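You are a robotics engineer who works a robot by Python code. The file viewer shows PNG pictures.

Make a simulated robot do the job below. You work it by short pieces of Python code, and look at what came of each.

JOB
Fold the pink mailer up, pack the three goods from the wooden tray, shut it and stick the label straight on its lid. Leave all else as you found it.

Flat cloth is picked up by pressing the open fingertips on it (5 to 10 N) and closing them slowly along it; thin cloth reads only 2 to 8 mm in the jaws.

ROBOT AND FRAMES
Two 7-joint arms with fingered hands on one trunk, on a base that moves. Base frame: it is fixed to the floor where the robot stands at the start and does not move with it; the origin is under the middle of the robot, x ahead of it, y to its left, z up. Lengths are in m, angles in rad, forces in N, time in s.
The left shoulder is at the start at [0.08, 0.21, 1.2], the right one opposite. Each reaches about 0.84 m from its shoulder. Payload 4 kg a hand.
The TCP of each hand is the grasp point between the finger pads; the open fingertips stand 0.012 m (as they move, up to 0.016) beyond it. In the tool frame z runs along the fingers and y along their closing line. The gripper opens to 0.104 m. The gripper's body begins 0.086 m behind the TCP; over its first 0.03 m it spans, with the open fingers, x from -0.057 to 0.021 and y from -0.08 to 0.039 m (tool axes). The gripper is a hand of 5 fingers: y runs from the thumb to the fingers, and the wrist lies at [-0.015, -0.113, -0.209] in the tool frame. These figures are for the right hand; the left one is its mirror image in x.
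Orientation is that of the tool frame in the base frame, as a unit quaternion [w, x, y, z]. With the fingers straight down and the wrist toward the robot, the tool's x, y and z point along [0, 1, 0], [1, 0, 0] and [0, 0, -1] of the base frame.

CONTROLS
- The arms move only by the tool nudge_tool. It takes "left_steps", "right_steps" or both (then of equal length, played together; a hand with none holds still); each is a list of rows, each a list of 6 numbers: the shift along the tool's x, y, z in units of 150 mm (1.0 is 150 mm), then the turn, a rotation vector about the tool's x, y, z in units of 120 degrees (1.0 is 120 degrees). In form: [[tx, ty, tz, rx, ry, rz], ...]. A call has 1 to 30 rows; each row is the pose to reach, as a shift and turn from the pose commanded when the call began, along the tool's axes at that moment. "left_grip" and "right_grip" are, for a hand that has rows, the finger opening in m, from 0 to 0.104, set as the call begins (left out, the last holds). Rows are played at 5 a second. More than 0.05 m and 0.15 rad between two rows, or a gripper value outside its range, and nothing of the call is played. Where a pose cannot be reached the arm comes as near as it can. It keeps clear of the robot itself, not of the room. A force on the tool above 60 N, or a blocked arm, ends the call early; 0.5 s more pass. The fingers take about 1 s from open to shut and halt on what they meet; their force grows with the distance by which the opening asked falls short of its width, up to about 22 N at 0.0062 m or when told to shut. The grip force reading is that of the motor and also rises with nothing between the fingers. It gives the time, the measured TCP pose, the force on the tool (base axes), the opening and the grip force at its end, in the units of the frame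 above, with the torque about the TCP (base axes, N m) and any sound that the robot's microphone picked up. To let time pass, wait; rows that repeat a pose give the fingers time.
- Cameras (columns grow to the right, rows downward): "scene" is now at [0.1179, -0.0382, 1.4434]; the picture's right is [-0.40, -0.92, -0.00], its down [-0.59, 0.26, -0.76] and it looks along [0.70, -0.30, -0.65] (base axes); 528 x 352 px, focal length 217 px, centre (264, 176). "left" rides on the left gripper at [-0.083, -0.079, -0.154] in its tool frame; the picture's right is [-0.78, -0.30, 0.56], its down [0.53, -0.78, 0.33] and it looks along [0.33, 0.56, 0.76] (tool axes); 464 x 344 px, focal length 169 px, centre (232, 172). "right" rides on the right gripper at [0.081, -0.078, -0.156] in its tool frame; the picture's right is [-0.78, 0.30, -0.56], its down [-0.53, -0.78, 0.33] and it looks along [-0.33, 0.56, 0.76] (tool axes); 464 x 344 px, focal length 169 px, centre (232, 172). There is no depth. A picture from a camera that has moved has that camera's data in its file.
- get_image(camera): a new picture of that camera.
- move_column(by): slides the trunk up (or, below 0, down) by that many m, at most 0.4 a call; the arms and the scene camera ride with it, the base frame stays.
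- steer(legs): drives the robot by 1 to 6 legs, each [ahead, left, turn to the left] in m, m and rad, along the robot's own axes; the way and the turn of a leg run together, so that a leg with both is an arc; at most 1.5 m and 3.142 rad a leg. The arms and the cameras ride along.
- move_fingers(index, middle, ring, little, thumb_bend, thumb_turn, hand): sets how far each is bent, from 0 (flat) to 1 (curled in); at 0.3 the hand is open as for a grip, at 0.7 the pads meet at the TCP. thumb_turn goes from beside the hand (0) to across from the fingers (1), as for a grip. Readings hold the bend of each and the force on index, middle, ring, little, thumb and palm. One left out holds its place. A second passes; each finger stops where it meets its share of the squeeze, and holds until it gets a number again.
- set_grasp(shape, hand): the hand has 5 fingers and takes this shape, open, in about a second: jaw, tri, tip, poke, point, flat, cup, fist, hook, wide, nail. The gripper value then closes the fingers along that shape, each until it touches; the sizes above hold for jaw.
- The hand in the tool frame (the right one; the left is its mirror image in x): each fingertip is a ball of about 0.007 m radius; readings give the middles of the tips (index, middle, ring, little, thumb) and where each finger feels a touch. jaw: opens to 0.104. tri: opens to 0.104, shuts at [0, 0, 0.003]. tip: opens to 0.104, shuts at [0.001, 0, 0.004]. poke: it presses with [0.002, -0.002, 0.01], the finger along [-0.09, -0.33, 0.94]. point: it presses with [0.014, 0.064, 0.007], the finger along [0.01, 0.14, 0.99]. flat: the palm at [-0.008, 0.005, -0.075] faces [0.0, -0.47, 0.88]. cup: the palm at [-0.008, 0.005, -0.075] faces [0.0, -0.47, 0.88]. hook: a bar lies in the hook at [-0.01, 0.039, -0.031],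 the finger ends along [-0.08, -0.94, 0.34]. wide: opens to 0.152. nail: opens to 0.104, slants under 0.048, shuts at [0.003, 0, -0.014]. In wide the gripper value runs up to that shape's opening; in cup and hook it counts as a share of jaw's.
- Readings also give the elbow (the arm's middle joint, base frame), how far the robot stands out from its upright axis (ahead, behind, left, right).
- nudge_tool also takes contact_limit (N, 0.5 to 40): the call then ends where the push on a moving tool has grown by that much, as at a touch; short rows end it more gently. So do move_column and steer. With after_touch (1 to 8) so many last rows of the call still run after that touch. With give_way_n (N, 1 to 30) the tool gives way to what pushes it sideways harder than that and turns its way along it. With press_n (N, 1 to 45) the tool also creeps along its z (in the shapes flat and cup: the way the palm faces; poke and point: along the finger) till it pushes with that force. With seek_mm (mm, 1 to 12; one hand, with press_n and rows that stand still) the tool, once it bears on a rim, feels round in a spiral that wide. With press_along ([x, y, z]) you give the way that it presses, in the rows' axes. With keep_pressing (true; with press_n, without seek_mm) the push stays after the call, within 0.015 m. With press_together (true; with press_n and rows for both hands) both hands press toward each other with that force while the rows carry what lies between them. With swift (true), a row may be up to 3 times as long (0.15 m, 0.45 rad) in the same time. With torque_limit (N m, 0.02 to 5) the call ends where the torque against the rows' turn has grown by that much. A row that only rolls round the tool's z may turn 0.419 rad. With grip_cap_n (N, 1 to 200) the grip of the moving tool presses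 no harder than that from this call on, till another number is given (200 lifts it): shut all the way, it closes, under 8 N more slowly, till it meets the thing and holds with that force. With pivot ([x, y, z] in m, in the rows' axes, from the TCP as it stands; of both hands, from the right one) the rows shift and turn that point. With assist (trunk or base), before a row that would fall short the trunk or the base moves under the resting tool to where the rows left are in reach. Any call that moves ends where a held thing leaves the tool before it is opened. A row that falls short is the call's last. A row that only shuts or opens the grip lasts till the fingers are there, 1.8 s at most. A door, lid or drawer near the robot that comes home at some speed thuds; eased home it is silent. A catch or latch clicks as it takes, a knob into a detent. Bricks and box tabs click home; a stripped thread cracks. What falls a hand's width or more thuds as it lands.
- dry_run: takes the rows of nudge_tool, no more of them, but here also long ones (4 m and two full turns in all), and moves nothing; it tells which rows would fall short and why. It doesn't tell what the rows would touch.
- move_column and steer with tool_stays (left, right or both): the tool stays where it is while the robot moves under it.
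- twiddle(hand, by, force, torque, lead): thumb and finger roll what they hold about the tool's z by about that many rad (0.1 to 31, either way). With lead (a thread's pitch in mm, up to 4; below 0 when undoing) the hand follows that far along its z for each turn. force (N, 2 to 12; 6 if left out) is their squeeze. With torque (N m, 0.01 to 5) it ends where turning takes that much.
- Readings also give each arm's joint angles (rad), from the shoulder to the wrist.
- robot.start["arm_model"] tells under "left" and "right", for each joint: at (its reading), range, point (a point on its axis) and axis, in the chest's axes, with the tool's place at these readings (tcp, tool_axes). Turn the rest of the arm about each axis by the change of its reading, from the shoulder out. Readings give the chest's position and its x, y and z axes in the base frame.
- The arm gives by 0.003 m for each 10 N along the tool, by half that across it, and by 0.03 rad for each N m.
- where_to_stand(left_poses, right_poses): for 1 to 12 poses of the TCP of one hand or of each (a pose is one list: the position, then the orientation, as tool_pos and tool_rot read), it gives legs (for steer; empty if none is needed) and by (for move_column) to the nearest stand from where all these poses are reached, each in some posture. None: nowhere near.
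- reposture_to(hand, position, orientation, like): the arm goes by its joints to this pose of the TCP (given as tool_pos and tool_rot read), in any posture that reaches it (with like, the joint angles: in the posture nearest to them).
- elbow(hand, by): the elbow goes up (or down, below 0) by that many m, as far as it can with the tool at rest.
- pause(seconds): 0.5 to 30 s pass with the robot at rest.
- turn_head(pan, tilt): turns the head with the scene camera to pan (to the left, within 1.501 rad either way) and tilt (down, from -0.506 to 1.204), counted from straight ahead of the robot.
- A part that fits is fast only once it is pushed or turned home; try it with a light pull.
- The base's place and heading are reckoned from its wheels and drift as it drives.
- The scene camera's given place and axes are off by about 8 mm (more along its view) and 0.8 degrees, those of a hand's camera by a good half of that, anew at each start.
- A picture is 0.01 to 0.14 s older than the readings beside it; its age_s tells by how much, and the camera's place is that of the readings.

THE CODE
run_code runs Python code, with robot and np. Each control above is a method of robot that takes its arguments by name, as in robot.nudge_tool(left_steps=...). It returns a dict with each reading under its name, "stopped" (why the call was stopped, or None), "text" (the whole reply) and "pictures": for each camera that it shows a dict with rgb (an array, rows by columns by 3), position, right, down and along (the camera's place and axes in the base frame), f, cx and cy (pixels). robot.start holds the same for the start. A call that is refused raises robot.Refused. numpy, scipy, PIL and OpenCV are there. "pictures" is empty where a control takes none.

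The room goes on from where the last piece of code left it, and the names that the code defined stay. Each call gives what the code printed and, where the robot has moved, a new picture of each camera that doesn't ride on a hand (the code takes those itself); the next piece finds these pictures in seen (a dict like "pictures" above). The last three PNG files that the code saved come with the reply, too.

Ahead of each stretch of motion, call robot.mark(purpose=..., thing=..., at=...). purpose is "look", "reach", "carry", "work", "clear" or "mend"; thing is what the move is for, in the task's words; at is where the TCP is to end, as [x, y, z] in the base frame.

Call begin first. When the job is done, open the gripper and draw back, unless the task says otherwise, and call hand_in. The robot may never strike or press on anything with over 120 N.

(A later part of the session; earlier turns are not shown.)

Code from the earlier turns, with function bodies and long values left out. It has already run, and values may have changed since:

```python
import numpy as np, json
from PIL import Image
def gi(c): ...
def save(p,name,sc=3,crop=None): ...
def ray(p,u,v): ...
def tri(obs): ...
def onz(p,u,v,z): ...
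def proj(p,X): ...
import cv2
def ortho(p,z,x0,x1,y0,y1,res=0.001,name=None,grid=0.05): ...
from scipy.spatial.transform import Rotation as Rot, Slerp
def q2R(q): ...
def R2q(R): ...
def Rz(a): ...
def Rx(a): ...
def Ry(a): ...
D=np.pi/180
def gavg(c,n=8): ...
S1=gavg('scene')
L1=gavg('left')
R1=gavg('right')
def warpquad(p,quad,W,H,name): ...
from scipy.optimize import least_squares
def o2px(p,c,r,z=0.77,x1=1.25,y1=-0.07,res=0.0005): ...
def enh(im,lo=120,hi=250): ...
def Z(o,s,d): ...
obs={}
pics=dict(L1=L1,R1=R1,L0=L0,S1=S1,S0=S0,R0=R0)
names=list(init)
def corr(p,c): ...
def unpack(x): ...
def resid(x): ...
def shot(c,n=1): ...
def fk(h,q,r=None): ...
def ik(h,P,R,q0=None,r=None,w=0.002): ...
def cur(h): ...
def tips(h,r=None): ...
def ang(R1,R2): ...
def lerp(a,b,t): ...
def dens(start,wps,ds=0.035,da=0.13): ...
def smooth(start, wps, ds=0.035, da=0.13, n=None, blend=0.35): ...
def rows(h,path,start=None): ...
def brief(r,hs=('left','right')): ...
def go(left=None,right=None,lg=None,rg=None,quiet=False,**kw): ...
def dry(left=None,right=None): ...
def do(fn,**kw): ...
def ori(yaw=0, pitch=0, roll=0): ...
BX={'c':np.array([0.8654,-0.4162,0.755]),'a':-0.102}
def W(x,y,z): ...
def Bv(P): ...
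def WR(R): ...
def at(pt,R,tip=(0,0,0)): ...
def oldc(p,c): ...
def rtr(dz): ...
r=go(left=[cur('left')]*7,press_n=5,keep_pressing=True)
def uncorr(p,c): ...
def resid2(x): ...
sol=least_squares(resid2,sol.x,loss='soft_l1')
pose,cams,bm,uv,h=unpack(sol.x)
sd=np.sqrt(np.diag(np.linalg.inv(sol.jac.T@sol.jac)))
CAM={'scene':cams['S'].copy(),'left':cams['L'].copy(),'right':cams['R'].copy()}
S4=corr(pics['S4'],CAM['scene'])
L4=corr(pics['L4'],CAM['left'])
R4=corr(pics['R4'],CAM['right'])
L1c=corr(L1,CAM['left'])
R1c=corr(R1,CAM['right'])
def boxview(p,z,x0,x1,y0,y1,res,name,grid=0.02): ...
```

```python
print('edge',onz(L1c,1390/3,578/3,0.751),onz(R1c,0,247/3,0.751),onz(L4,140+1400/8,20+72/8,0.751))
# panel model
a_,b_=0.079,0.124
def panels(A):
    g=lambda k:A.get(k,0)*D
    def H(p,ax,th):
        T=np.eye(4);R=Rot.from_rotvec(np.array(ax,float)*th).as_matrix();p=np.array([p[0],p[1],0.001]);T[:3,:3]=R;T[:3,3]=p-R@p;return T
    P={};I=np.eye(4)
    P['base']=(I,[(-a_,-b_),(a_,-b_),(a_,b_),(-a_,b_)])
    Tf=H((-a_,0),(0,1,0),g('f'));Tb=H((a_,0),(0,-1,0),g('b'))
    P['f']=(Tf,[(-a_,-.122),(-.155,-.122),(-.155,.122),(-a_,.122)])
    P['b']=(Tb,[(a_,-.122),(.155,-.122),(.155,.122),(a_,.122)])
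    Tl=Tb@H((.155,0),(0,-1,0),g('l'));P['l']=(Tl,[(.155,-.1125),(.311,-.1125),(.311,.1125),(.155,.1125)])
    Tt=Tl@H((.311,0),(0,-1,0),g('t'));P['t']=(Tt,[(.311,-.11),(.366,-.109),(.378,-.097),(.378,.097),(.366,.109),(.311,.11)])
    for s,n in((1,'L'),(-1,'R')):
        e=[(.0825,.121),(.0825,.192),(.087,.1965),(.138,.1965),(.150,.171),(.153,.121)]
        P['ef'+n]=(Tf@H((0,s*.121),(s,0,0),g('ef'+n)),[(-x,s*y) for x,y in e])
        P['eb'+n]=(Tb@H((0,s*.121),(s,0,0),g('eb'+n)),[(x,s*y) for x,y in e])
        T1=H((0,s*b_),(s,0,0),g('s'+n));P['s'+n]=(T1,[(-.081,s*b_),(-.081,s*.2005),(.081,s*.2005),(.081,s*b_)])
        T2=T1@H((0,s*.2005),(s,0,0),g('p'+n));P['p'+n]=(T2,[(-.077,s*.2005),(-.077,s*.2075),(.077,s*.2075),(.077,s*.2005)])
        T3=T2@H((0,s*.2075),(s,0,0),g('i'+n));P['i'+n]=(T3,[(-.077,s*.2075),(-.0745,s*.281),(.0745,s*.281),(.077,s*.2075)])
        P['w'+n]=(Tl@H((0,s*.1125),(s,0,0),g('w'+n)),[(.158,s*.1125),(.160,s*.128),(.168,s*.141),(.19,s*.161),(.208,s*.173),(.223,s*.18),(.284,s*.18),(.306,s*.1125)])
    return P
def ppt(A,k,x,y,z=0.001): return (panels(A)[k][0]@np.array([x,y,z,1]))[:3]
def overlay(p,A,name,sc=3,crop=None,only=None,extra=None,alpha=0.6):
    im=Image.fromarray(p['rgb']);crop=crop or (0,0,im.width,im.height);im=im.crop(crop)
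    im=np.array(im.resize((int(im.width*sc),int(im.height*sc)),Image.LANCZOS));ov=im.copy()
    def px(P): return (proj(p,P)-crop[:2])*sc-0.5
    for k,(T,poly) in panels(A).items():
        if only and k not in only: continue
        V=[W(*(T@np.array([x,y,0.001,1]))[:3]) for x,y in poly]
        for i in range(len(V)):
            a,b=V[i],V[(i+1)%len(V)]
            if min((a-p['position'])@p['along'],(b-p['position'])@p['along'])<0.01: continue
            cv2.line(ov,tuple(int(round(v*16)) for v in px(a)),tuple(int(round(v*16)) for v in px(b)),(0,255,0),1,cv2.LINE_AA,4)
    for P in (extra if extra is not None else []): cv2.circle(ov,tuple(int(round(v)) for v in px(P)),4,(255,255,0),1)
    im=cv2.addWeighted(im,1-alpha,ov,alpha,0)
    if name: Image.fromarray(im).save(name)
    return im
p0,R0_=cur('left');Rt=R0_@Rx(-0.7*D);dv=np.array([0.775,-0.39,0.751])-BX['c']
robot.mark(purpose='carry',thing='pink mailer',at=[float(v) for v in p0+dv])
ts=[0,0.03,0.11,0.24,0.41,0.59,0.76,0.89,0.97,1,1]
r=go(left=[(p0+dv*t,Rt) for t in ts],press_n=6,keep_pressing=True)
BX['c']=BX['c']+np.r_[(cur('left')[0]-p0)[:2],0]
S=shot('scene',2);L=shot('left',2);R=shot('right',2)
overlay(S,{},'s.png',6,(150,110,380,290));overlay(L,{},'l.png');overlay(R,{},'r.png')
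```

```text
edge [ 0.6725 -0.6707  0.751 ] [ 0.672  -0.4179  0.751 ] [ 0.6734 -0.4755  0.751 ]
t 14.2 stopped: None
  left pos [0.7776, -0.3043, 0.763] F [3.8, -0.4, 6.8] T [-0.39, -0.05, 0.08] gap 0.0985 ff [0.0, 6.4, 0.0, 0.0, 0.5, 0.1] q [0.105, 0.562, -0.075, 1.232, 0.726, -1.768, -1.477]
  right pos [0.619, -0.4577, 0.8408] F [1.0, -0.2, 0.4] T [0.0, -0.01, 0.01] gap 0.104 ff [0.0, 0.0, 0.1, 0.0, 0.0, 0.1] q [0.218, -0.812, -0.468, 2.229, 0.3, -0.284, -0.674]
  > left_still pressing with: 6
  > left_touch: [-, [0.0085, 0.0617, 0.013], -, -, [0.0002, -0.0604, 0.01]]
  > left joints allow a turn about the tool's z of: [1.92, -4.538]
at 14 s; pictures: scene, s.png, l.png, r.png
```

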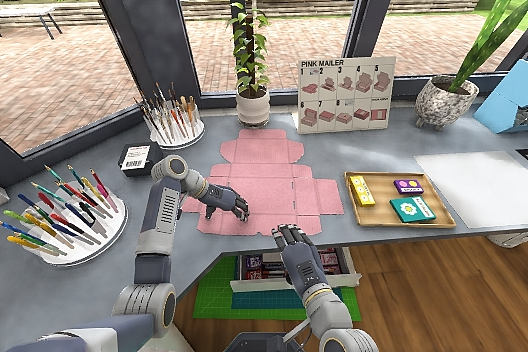

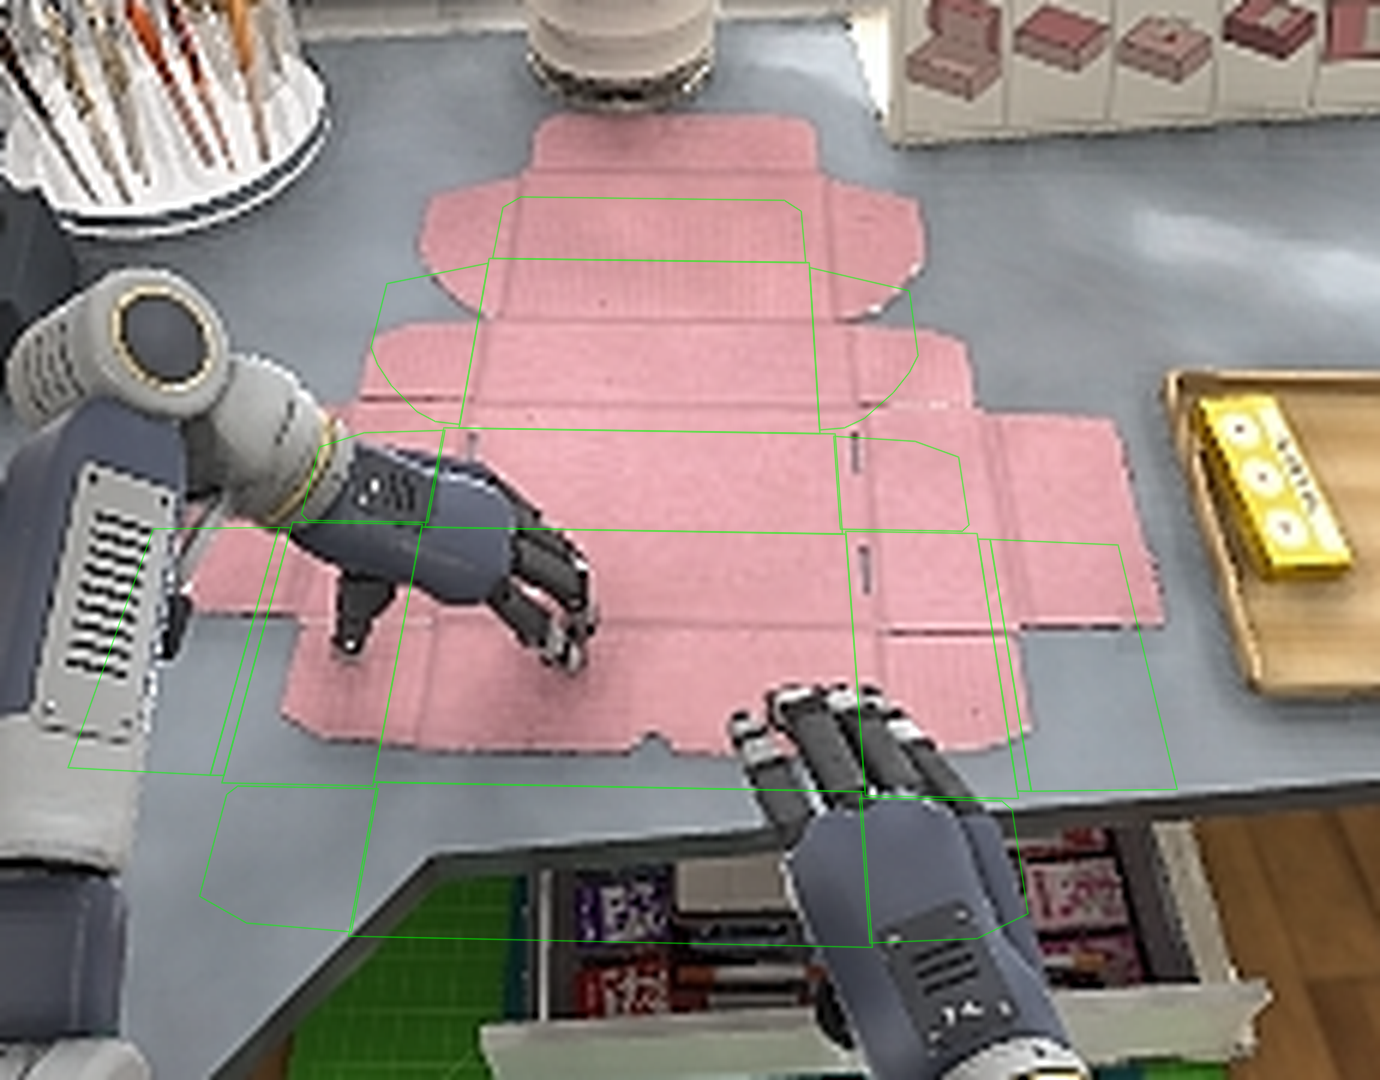

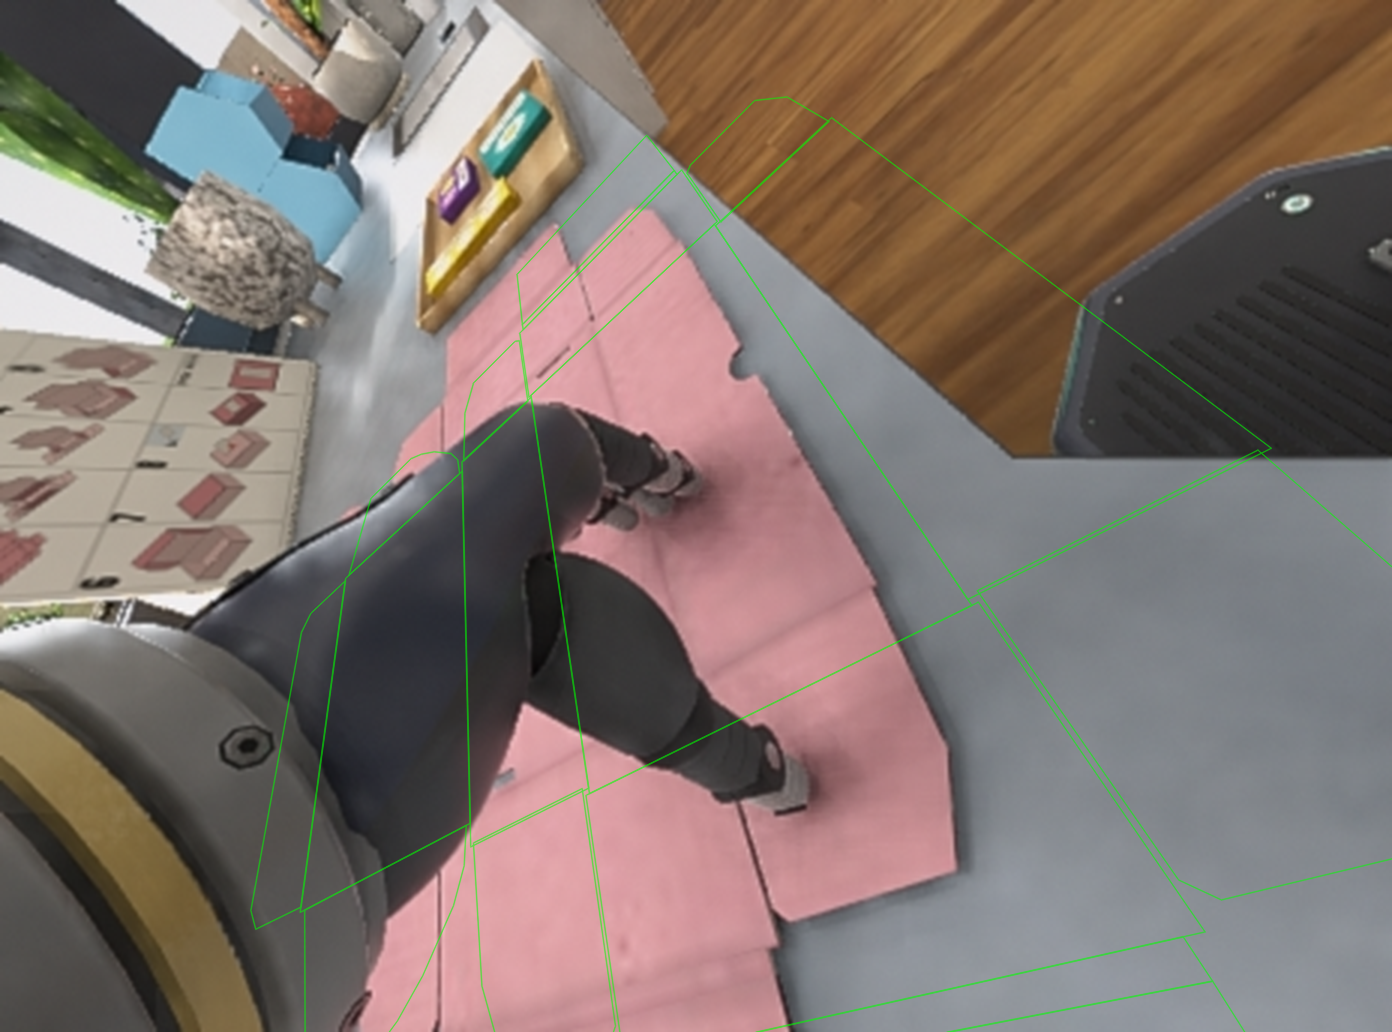

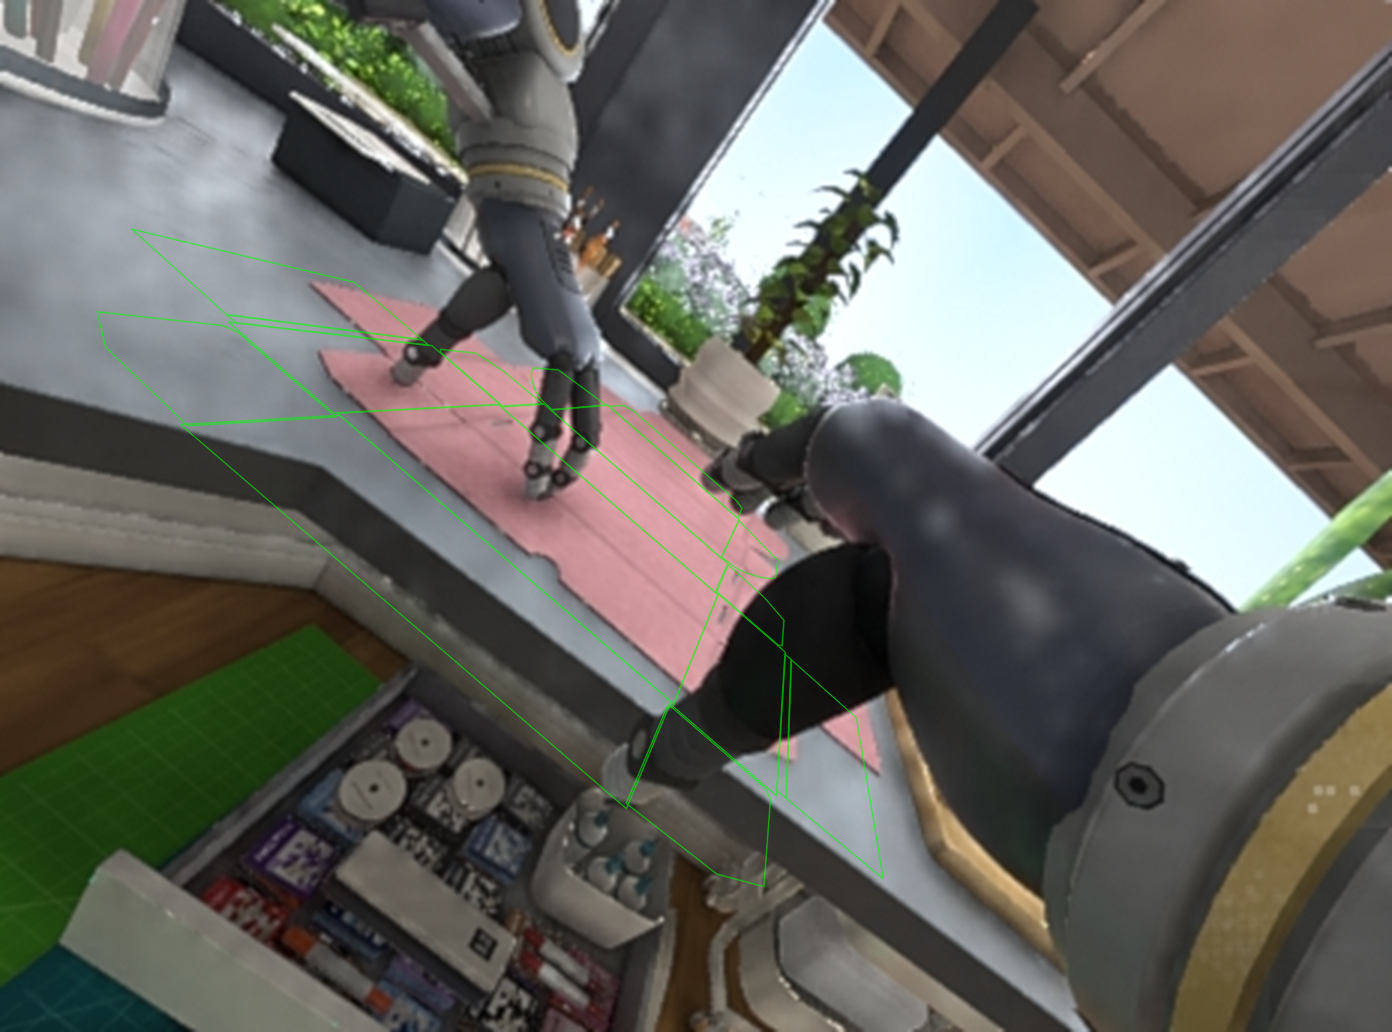

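```python
BX['c']=np.array([pose[0],pose[1],0.751])
robot.mark(purpose='mend',thing='pink mailer',at=[float(v) for v in W(0,0.105,0.0)])
p0,R0_=cur('left')
r=go(left=smooth((p0,R0_),[(p0+[0.004,0,0.022],R0_),at((-0.03,0.10,0.034),ori(-90)),at((-0.003,0.105,0.022),ori(-90))],ds=0.03,blend=0.15))
r=do('set_grasp',shape='wide',hand='left')
print(r['left_fingertips'],r['left_bend']);print(Bv(tips('left')))
R=shot('right',2);save(R,'r.png',7,(100,50,290,230))
```

```text
t 15.7 stopped: None
  left pos [0.8782, -0.3139, 0.7699] F [0.2, 0.4, -1.0] T [0.02, -0.01, -0.02] gap 0.1039 ff [0.0, 0.0, 0.0, 0.0, 0.1, 0.0] q [0.056, 0.967, -0.091, 0.599, 0.71, -1.592, -1.593]
  right pos [0.6193, -0.4577, 0.8408] F [0.1, -0.4, 0.1] T [0.02, -0.03, 0.02] gap 0.104 ff [0.1, 0.0, 0.0, 0.1, 0.0, 0.0] q [0.216, -0.815, -0.468, 2.231, 0.3, -0.283, -0.675]
  > left joints allow a turn about the tool's z of: [0.349, -3.316]
t 16.6 stopped: None
  left pos [0.8767, -0.3138, 0.7698] F [-0.2, -0.4, 0.2] T [0.0, 0.01, -0.02] gap 0.1506 ff [0.0, 0.0, 0.1, 0.0, 0.0, 0.0] q [0.056, 0.963, -0.091, 0.606, 0.709, -1.592, -1.593]
  right pos [0.6192, -0.4577, 0.8408] F [-0.7, -0.6, 0.2] T [-0.03, 0.01, 0.01] gap 0.104 ff [0.0, 0.0, 0.0, 0.1, 0.0, 0.0] q [0.216, -0.813, -0.468, 2.231, 0.3, -0.283, -0.675]
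[[-0.0056, 0.0819, -0.0133], [0.0114, 0.0814, -0.0126], [0.0277, 0.0791, -0.013], [0.0451, 0.0733, -0.0324], [-0.001, -0.0827, -0.0141]] [0.15, 0.17, 0.16, 0.06, 0.0, 1.0]
[[-0.0115  0.0218  0.0312]
 [ 0.0055  0.0222  0.0304]
 [ 0.0218  0.0245  0.0306]
 [ 0.0394  0.03    0.05  ]
 [-0.0064  0.1864  0.0339]]
at 17 s; pictures: scene, r.png
```

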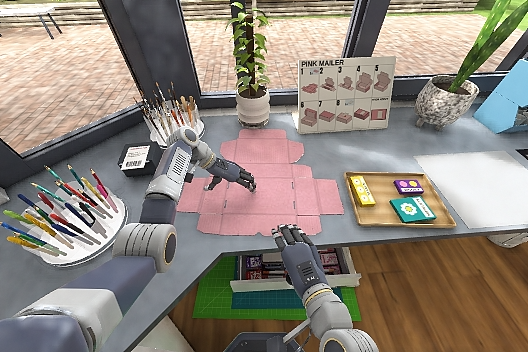

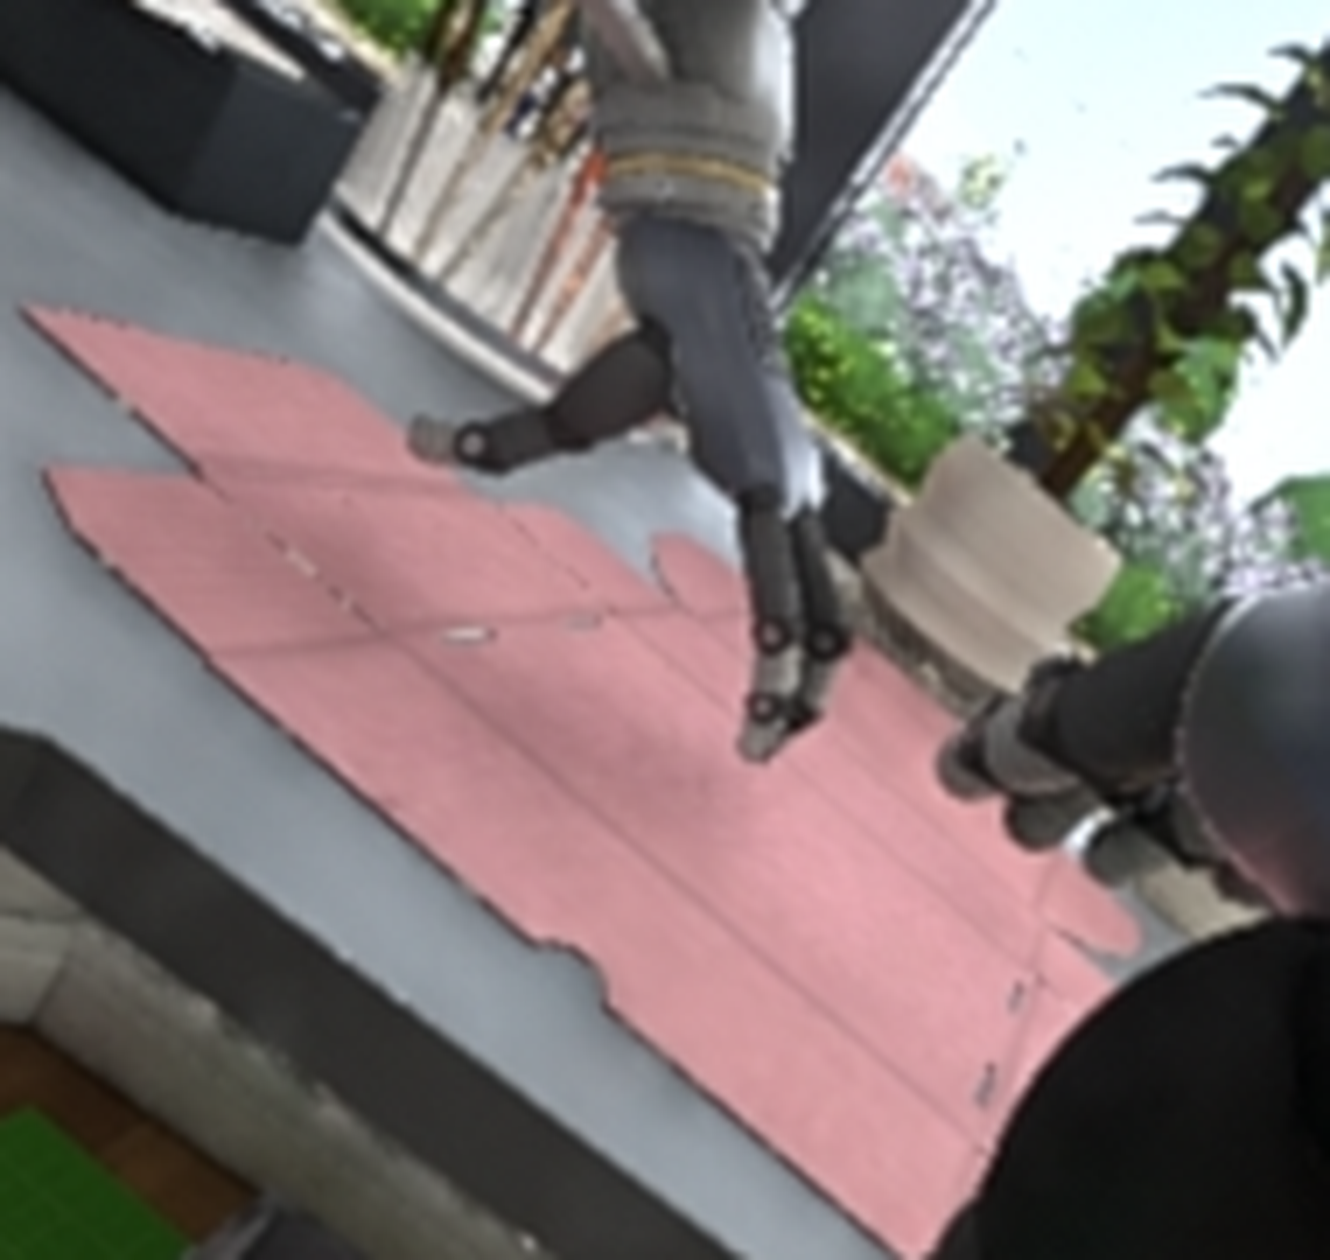

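```python
IW=np.array([-0.0056,0.0819,-0.0133])
Lh=at((0.006,0.022,0.012),ori(-90,0.5,12),IW)
r=go(left=dens(cur('left'),[Lh],ds=0.008),quiet=True)
print(Bv(tips('left')))
p0,R0_=cur('left');dv=np.array([0.775,-0.39,0.751])-BX['c']
r=go(left=[(p0,R0_)]*4,press_n=5,keep_pressing=True,press_along=list(R0_.T@[0,0,-1.]))
print(Bv(tips('left')))
La=shot('left',1);pa=cur('left')[0]
```

```text
[[0.0067 0.0219 0.0138]
 [0.0247 0.0223 0.0159]
 [0.0399 0.0212 0.0226]
 [0.0529 0.0307 0.043 ]
 [0.0141 0.1889 0.0137]]
t 18.9 stopped: None
  left pos [0.8985, -0.315, 0.7439] F [0.0, 0.1, 4.1] T [0.09, -0.03, 0.0] gap 0.1519 ff [1.2, 0.1, 0.1, 0.0, 2.4, 0.1] q [0.068, 0.841, -0.077, 0.726, 0.726, -1.428, -1.738]
  right pos [0.6188, -0.4577, 0.8409] F [0.0, 0.7, 0.2] T [-0.01, 0.02, 0.01] gap 0.104 ff [0.0, 0.1, 0.0, 0.0, 0.0, 0.0] q [0.216, -0.813, -0.468, 2.231, 0.3, -0.284, -0.675]
  > left_mean force: [-0.41, -0.01, 1.27]
  > left_still pressing with: 5
  > left_touch: [[-0.0071, 0.0823, -0.009], -, -, -, [-0.0009, -0.0839, -0.0092]]
  > right_mean force: [0.13, -0.11, 0.02]
  > left joints allow a turn about the tool's z of: [0.524, -3.665]
[[0.0074 0.0217 0.0065]
 [0.0243 0.0221 0.0087]
 [0.0395 0.021  0.0154]
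 [0.0523 0.0294 0.0365]
 [0.0137 0.1887 0.0065]]
at 19 s; pictures: scene
```

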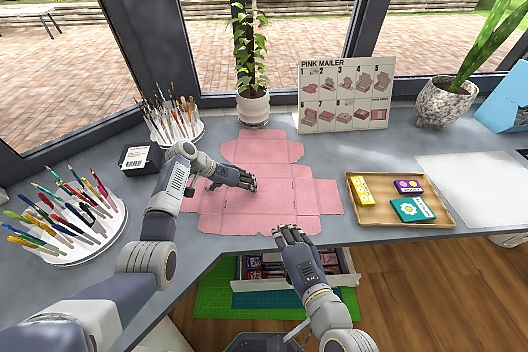

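```python
p0,R0_=cur('left')
robot.mark(purpose='carry',thing='pink mailer',at=[float(v) for v in p0+dv])
pa_=[float(v) for v in R0_.T@[0,0,-1.]]
r=go(left=[(p0+dv*t,R0_) for t in (0.03,0.09,0.17,0.25)],press_n=6,keep_pressing=True,press_along=pa_)
Lb=shot('left',1)
def pinkmask(p):
    x=p['rgb'].astype(float);return (x[...,0]>1.13*x[...,1])&(x[...,2]>0.93*x[...,1])&(x[...,0]>70)
m=(pinkmask(La)!=pinkmask(Lb)).sum();print('mask change',m)
if m<1500:
    r=go(left=[(np.r_[(p0+dv*t)[:2],cur('left')[0][2]],R0_) for t in (0.34,0.47,0.62,0.77,0.9,0.98,1.0)],press_n=6,keep_pressing=True,press_along=pa_)
    BX['c']=BX['c']+np.r_[(cur('left')[0]-p0)[:2],0]
S=shot('scene',2);L=shot('left',2);R=shot('right',2)
overlay(S,{},'s.png',6,(150,110,380,290));overlay(L,{},'l.png');overlay(R,{},'r.png')
```

```text
t 20.2 stopped: None
  left pos [0.8741, -0.3094, 0.7449] F [2.2, -1.6, 6.0] T [0.08, 0.03, 0.01] gap 0.1519 ff [2.2, 0.8, 0.0, 0.0, 3.8, 0.0] q [0.087, 0.74, -0.079, 0.89, 0.721, -1.48, -1.707]
  right pos [0.6188, -0.4579, 0.8408] F [-0.3, -0.2, -0.2] T [0.02, 0.02, -0.03] gap 0.104 ff [0.0, 0.0, 0.0, 0.0, 0.0, 0.0] q [0.216, -0.813, -0.468, 2.229, 0.3, -0.284, -0.674]
  > left_still pressing with: 6
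  > left_touch: [[-0.0074, 0.0827, -0.0099], [0.0075, 0.087, -0.0069], -, -, [-0.001, -0.0834, -0.0102]]
  > left joints allow a turn about the tool's z of: [0.873, -4.014]
mask change 10824
at 20 s; pictures: scene, s.png, l.png, r.png
```

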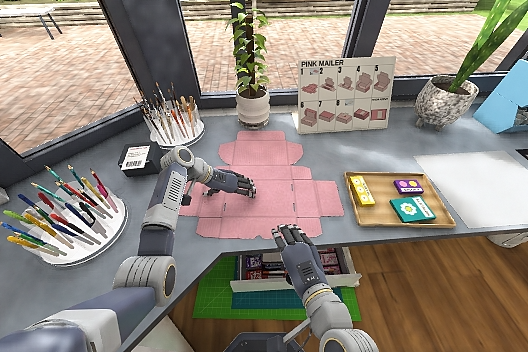

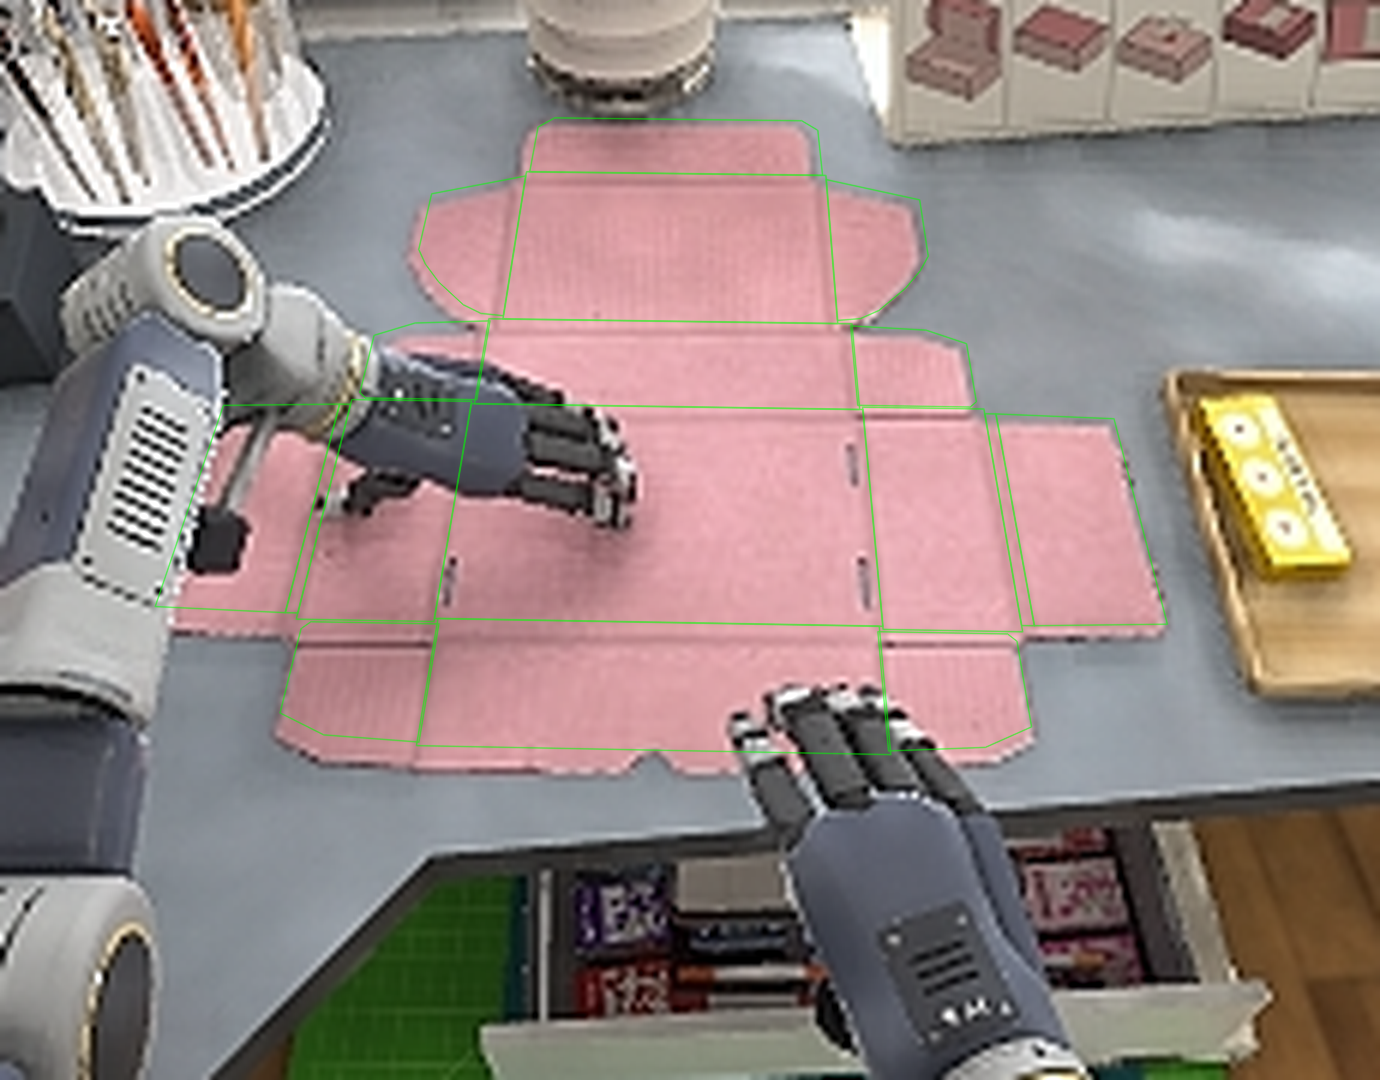

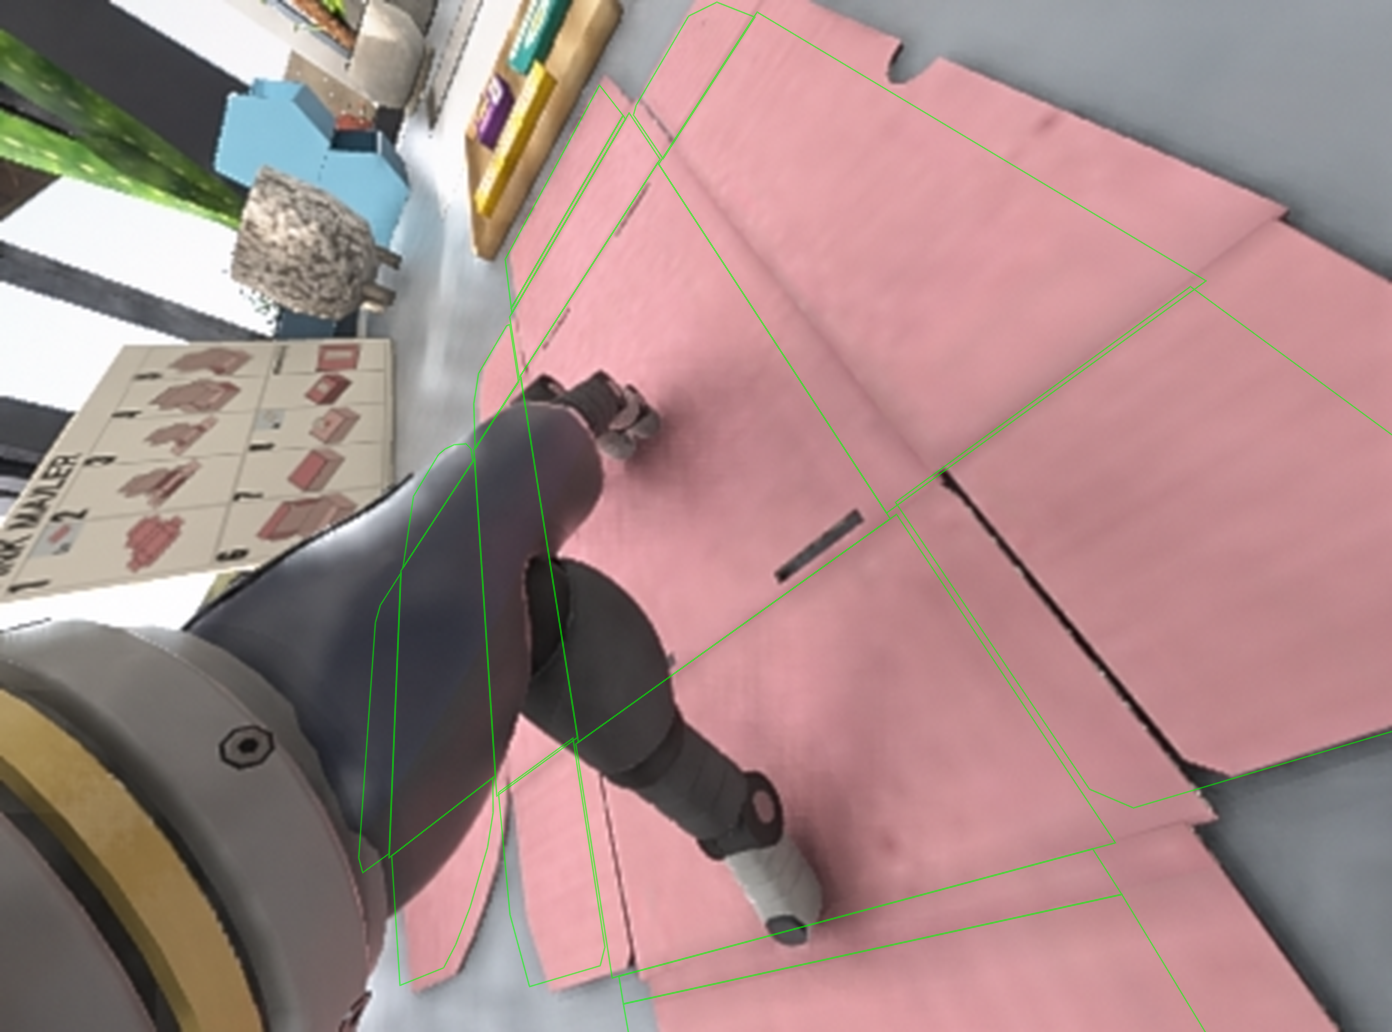

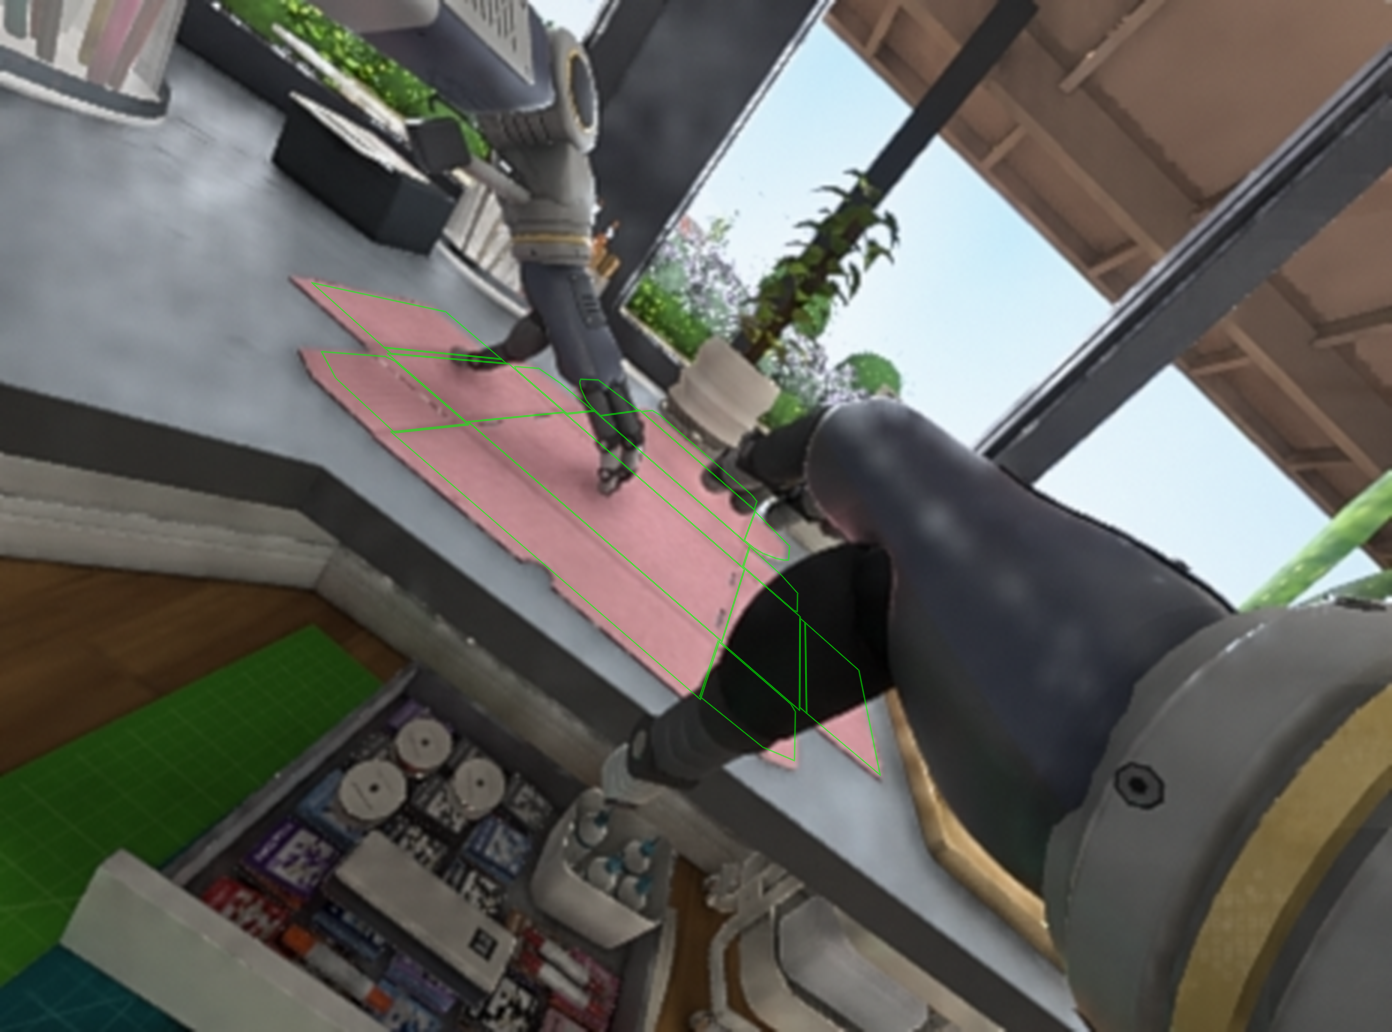

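```python
from scipy.ndimage import map_coordinates
def pinkness(p):
    x=p['rgb'].astype(float);return (x[...,0]-x[...,1])/(x[...,0]+x[...,1]+20)-0.8*np.clip((x[...,1]-x[...,2])/(x[...,1]+x[...,2]+20),0,1)*2
def samples(A,step=0.006):
    out=[]
    for k,(T,poly) in panels(A).items():
        poly=np.array(poly)
        for i in range(len(poly)):
            a,b=poly[i],poly[(i+1)%len(poly)];n=int(np.linalg.norm(b-a)/step)
            for t in (np.arange(n)+0.5)/max(n,1): out.append((k,a+(b-a)*t,(b-a)/np.linalg.norm(b-a)))
    return out
def fit(ps,A,free=(),pose_free=True,rng=(10,6,4,3),verbose=True):
    A=dict(A);sm=samples(A);keys=np.array([s[0] for s in sm]);U=np.array([np.r_[s[1],0.001,1] for s in sm]);Tg=np.array([np.r_[s[2],0,0] for s in sm])
    x=np.r_[BX['c'][:2],BX['a'],[A.get(k,0) for k in free]];xi=x.copy();pk=[pinkness(p) for p in ps]
    def pts(x,UU):
        B=dict(A);B.update(zip(free,x[3:]));P=panels(B);o=np.zeros((len(UU),3))
        for k in P: m=keys==k;o[m]=(UU[m]@P[k][0].T)[:,:3]
        return o@Rz(x[2]).T+[x[0],x[1],BX['c'][2]]
    for rg in rng:
        X=pts(x,U);X2=pts(x,U+Tg*0.001);B=dict(A);B.update(zip(free,x[3:]));M=[]
        for p,k_ in zip(ps,pk):
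            Hh,Ww=k_.shape;sil=np.zeros((Hh*2,Ww*2),np.uint8)
            for k,(T,poly) in panels(B).items():
                V=np.array([Rz(x[2])@(T@np.array([u,v,0.001,1]))[:3]+[x[0],x[1],BX['c'][2]] for u,v in poly])
                if ((V-p['position'])@p['along']).min()>0.005: cv2.fillPoly(sil,[np.int32(np.round(np.clip(proj(p,V)*2-0.5,-2e4,2e4)))],1)
            sil=cv2.morphologyEx(sil,cv2.MORPH_CLOSE,np.ones((5,5),np.uint8))
            u=proj(p,X);t=proj(p,X2)-u;t/=np.linalg.norm(t,axis=1)[:,None]+1e-12;n=np.c_[-t[:,1],t[:,0]]
            g=lambda q:map_coordinates(sil,[q[:,1]*2-0.5,q[:,0]*2-0.5],order=0,mode='constant',cval=1)
            s1,s2=g(u+2*n),g(u-2*n);n[s1>s2]*=-1
            ok=(s1!=s2)&((X-p['position'])@p['along']>0.03)&(u[:,0]>rg)&(u[:,0]<Ww-rg)&(u[:,1]>rg)&(u[:,1]<Hh-rg)
            ss=np.arange(-rg,rg+0.01,0.25);Q=u[:,None]+ss[None,:,None]*n[:,None]-0.5
            v=map_coordinates(k_,[Q[...,1],Q[...,0]],order=1,mode='nearest');idx=[];tg=[]
            for i in np.where(ok)[0]:
                th=0.055;c=np.where((v[i,:-1]>th)&(v[i,1:]<=th))[0]
                if len(c):
                    c=c[np.argmin(abs(ss[c]))];idx.append(i);tg.append(u[i]+n[i]*(ss[c]+0.25*(v[i,c]-th)/(v[i,c]-v[i,c+1])))
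            M.append((p,np.array(idx,int),np.array(tg).reshape(-1,2),n))
        def f(x):
            X=pts(x,U);r=[((proj(p,X[i])-tg)*n[i]).sum(1) for p,i,tg,n in M if len(i)]
            return np.concatenate(r+[(x[:3]-xi[:3])*(5 if pose_free else 1e6),(x[3:]-xi[3:])*0.01])
        s=least_squares(f,x,loss='cauchy',f_scale=max(0.6,rg/5),x_scale=np.r_[.001,.001,.005,[1.]*len(free)]);x=s.x
    if pose_free: BX['c']=np.r_[x[:2],BX['c'][2]];BX['a']=x[2]
    A.update(zip(free,[round(float(v),1) for v in x[3:]]))
    if verbose: print('fit',BX['c'],round(BX['a']/D,2),{k:A[k] for k in free},'n',[len(m[1]) for m in M],'med',round(float(np.median(abs(s.fun))),2))
    return A
fit([S,R],{});fit([S,L,R],{});c_prev=BX['c'].copy()
print(Bv(tips('left')))
p0,R0_=cur('left');dv=np.array([0.775,-0.39,0.751])-BX['c'];e=dv/np.linalg.norm(dv)
Rn=R0_@Ry(5*D);piv=R0_@np.array([-0.004,0,-0.009]);pn=p0+piv-Rn@np.array([-0.004,0,-0.009])
pa_=[float(v) for v in R0_.T@[0,0,-1.]]
r=go(left=[(pn,Rn),(pn,Rn)]+[(pn+e*t,Rn) for t in (0.003,0.009,0.018,0.028)],press_n=13,keep_pressing=True,press_along=pa_)
S=shot('scene',2);L=shot('left',2);R=shot('right',2)
BX['c']=BX['c']+e*0.02;fit([S,R],{});fit([S,L,R],{});print(BX['c']-c_prev,cur('left')[0]-pn);print(Bv(tips('left')))
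overlay(S,{},'s.png',6,(150,110,380,290))
```

```text
fit [ 0.8589 -0.4155  0.751 ] -4.64 {} n [295, 242] med 0.49
fit [ 0.8588 -0.4147  0.751 ] -4.83 {} n [295, 175, 238] med 0.55
[[-0.0037  0.0234  0.0075]
 [ 0.0126  0.0223  0.0105]
 [ 0.0282  0.0221  0.0167]
 [ 0.041   0.0303  0.0379]
 [ 0.0053  0.1904  0.0081]]
t 21.9 stopped: None
  left pos [0.8516, -0.3025, 0.7435] F [6.0, -1.1, 14.3] T [-0.02, 0.17, -0.03] gap 0.1518 ff [6.8, 0.4, 0.0, 0.0, 7.2, 0.1] q [0.113, 0.588, -0.073, 1.114, 0.723, -1.478, -1.733]
  right pos [0.6188, -0.458, 0.8407] F [0.3, 0.0, -0.3] T [0.0, 0.02, -0.01] gap 0.104 ff [0.0, 0.0, 0.0, 0.1, 0.0, 0.0] q [0.218, -0.81, -0.468, 2.229, 0.3, -0.286, -0.674]
  > left_still pressing with: 13
  > left_touch: [[-0.0081, 0.0862, -0.0106], [0.0067, 0.0881, -0.0063], -, -, [0.0, -0.0841, -0.0097]]
  > left joints allow a turn about the tool's z of: [1.745, -4.538]
fit [ 0.8471 -0.4113  0.751 ] -3.08 {} n [287, 256] med 0.49
fit [ 0.8498 -0.4098  0.751 ] -3.36 {} n [290, 181, 254] med 0.73
[-0.009   0.0049  0.    ] [-0.0232  0.007  -0.0019]
[[-0.0181  0.0247  0.0065]
 [-0.0014  0.0242  0.0091]
 [ 0.0129  0.0228  0.0176]
 [ 0.0241  0.0306  0.0404]
 [-0.0042  0.1917  0.0075]]
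at 22 s; pictures: scene, s.png
```

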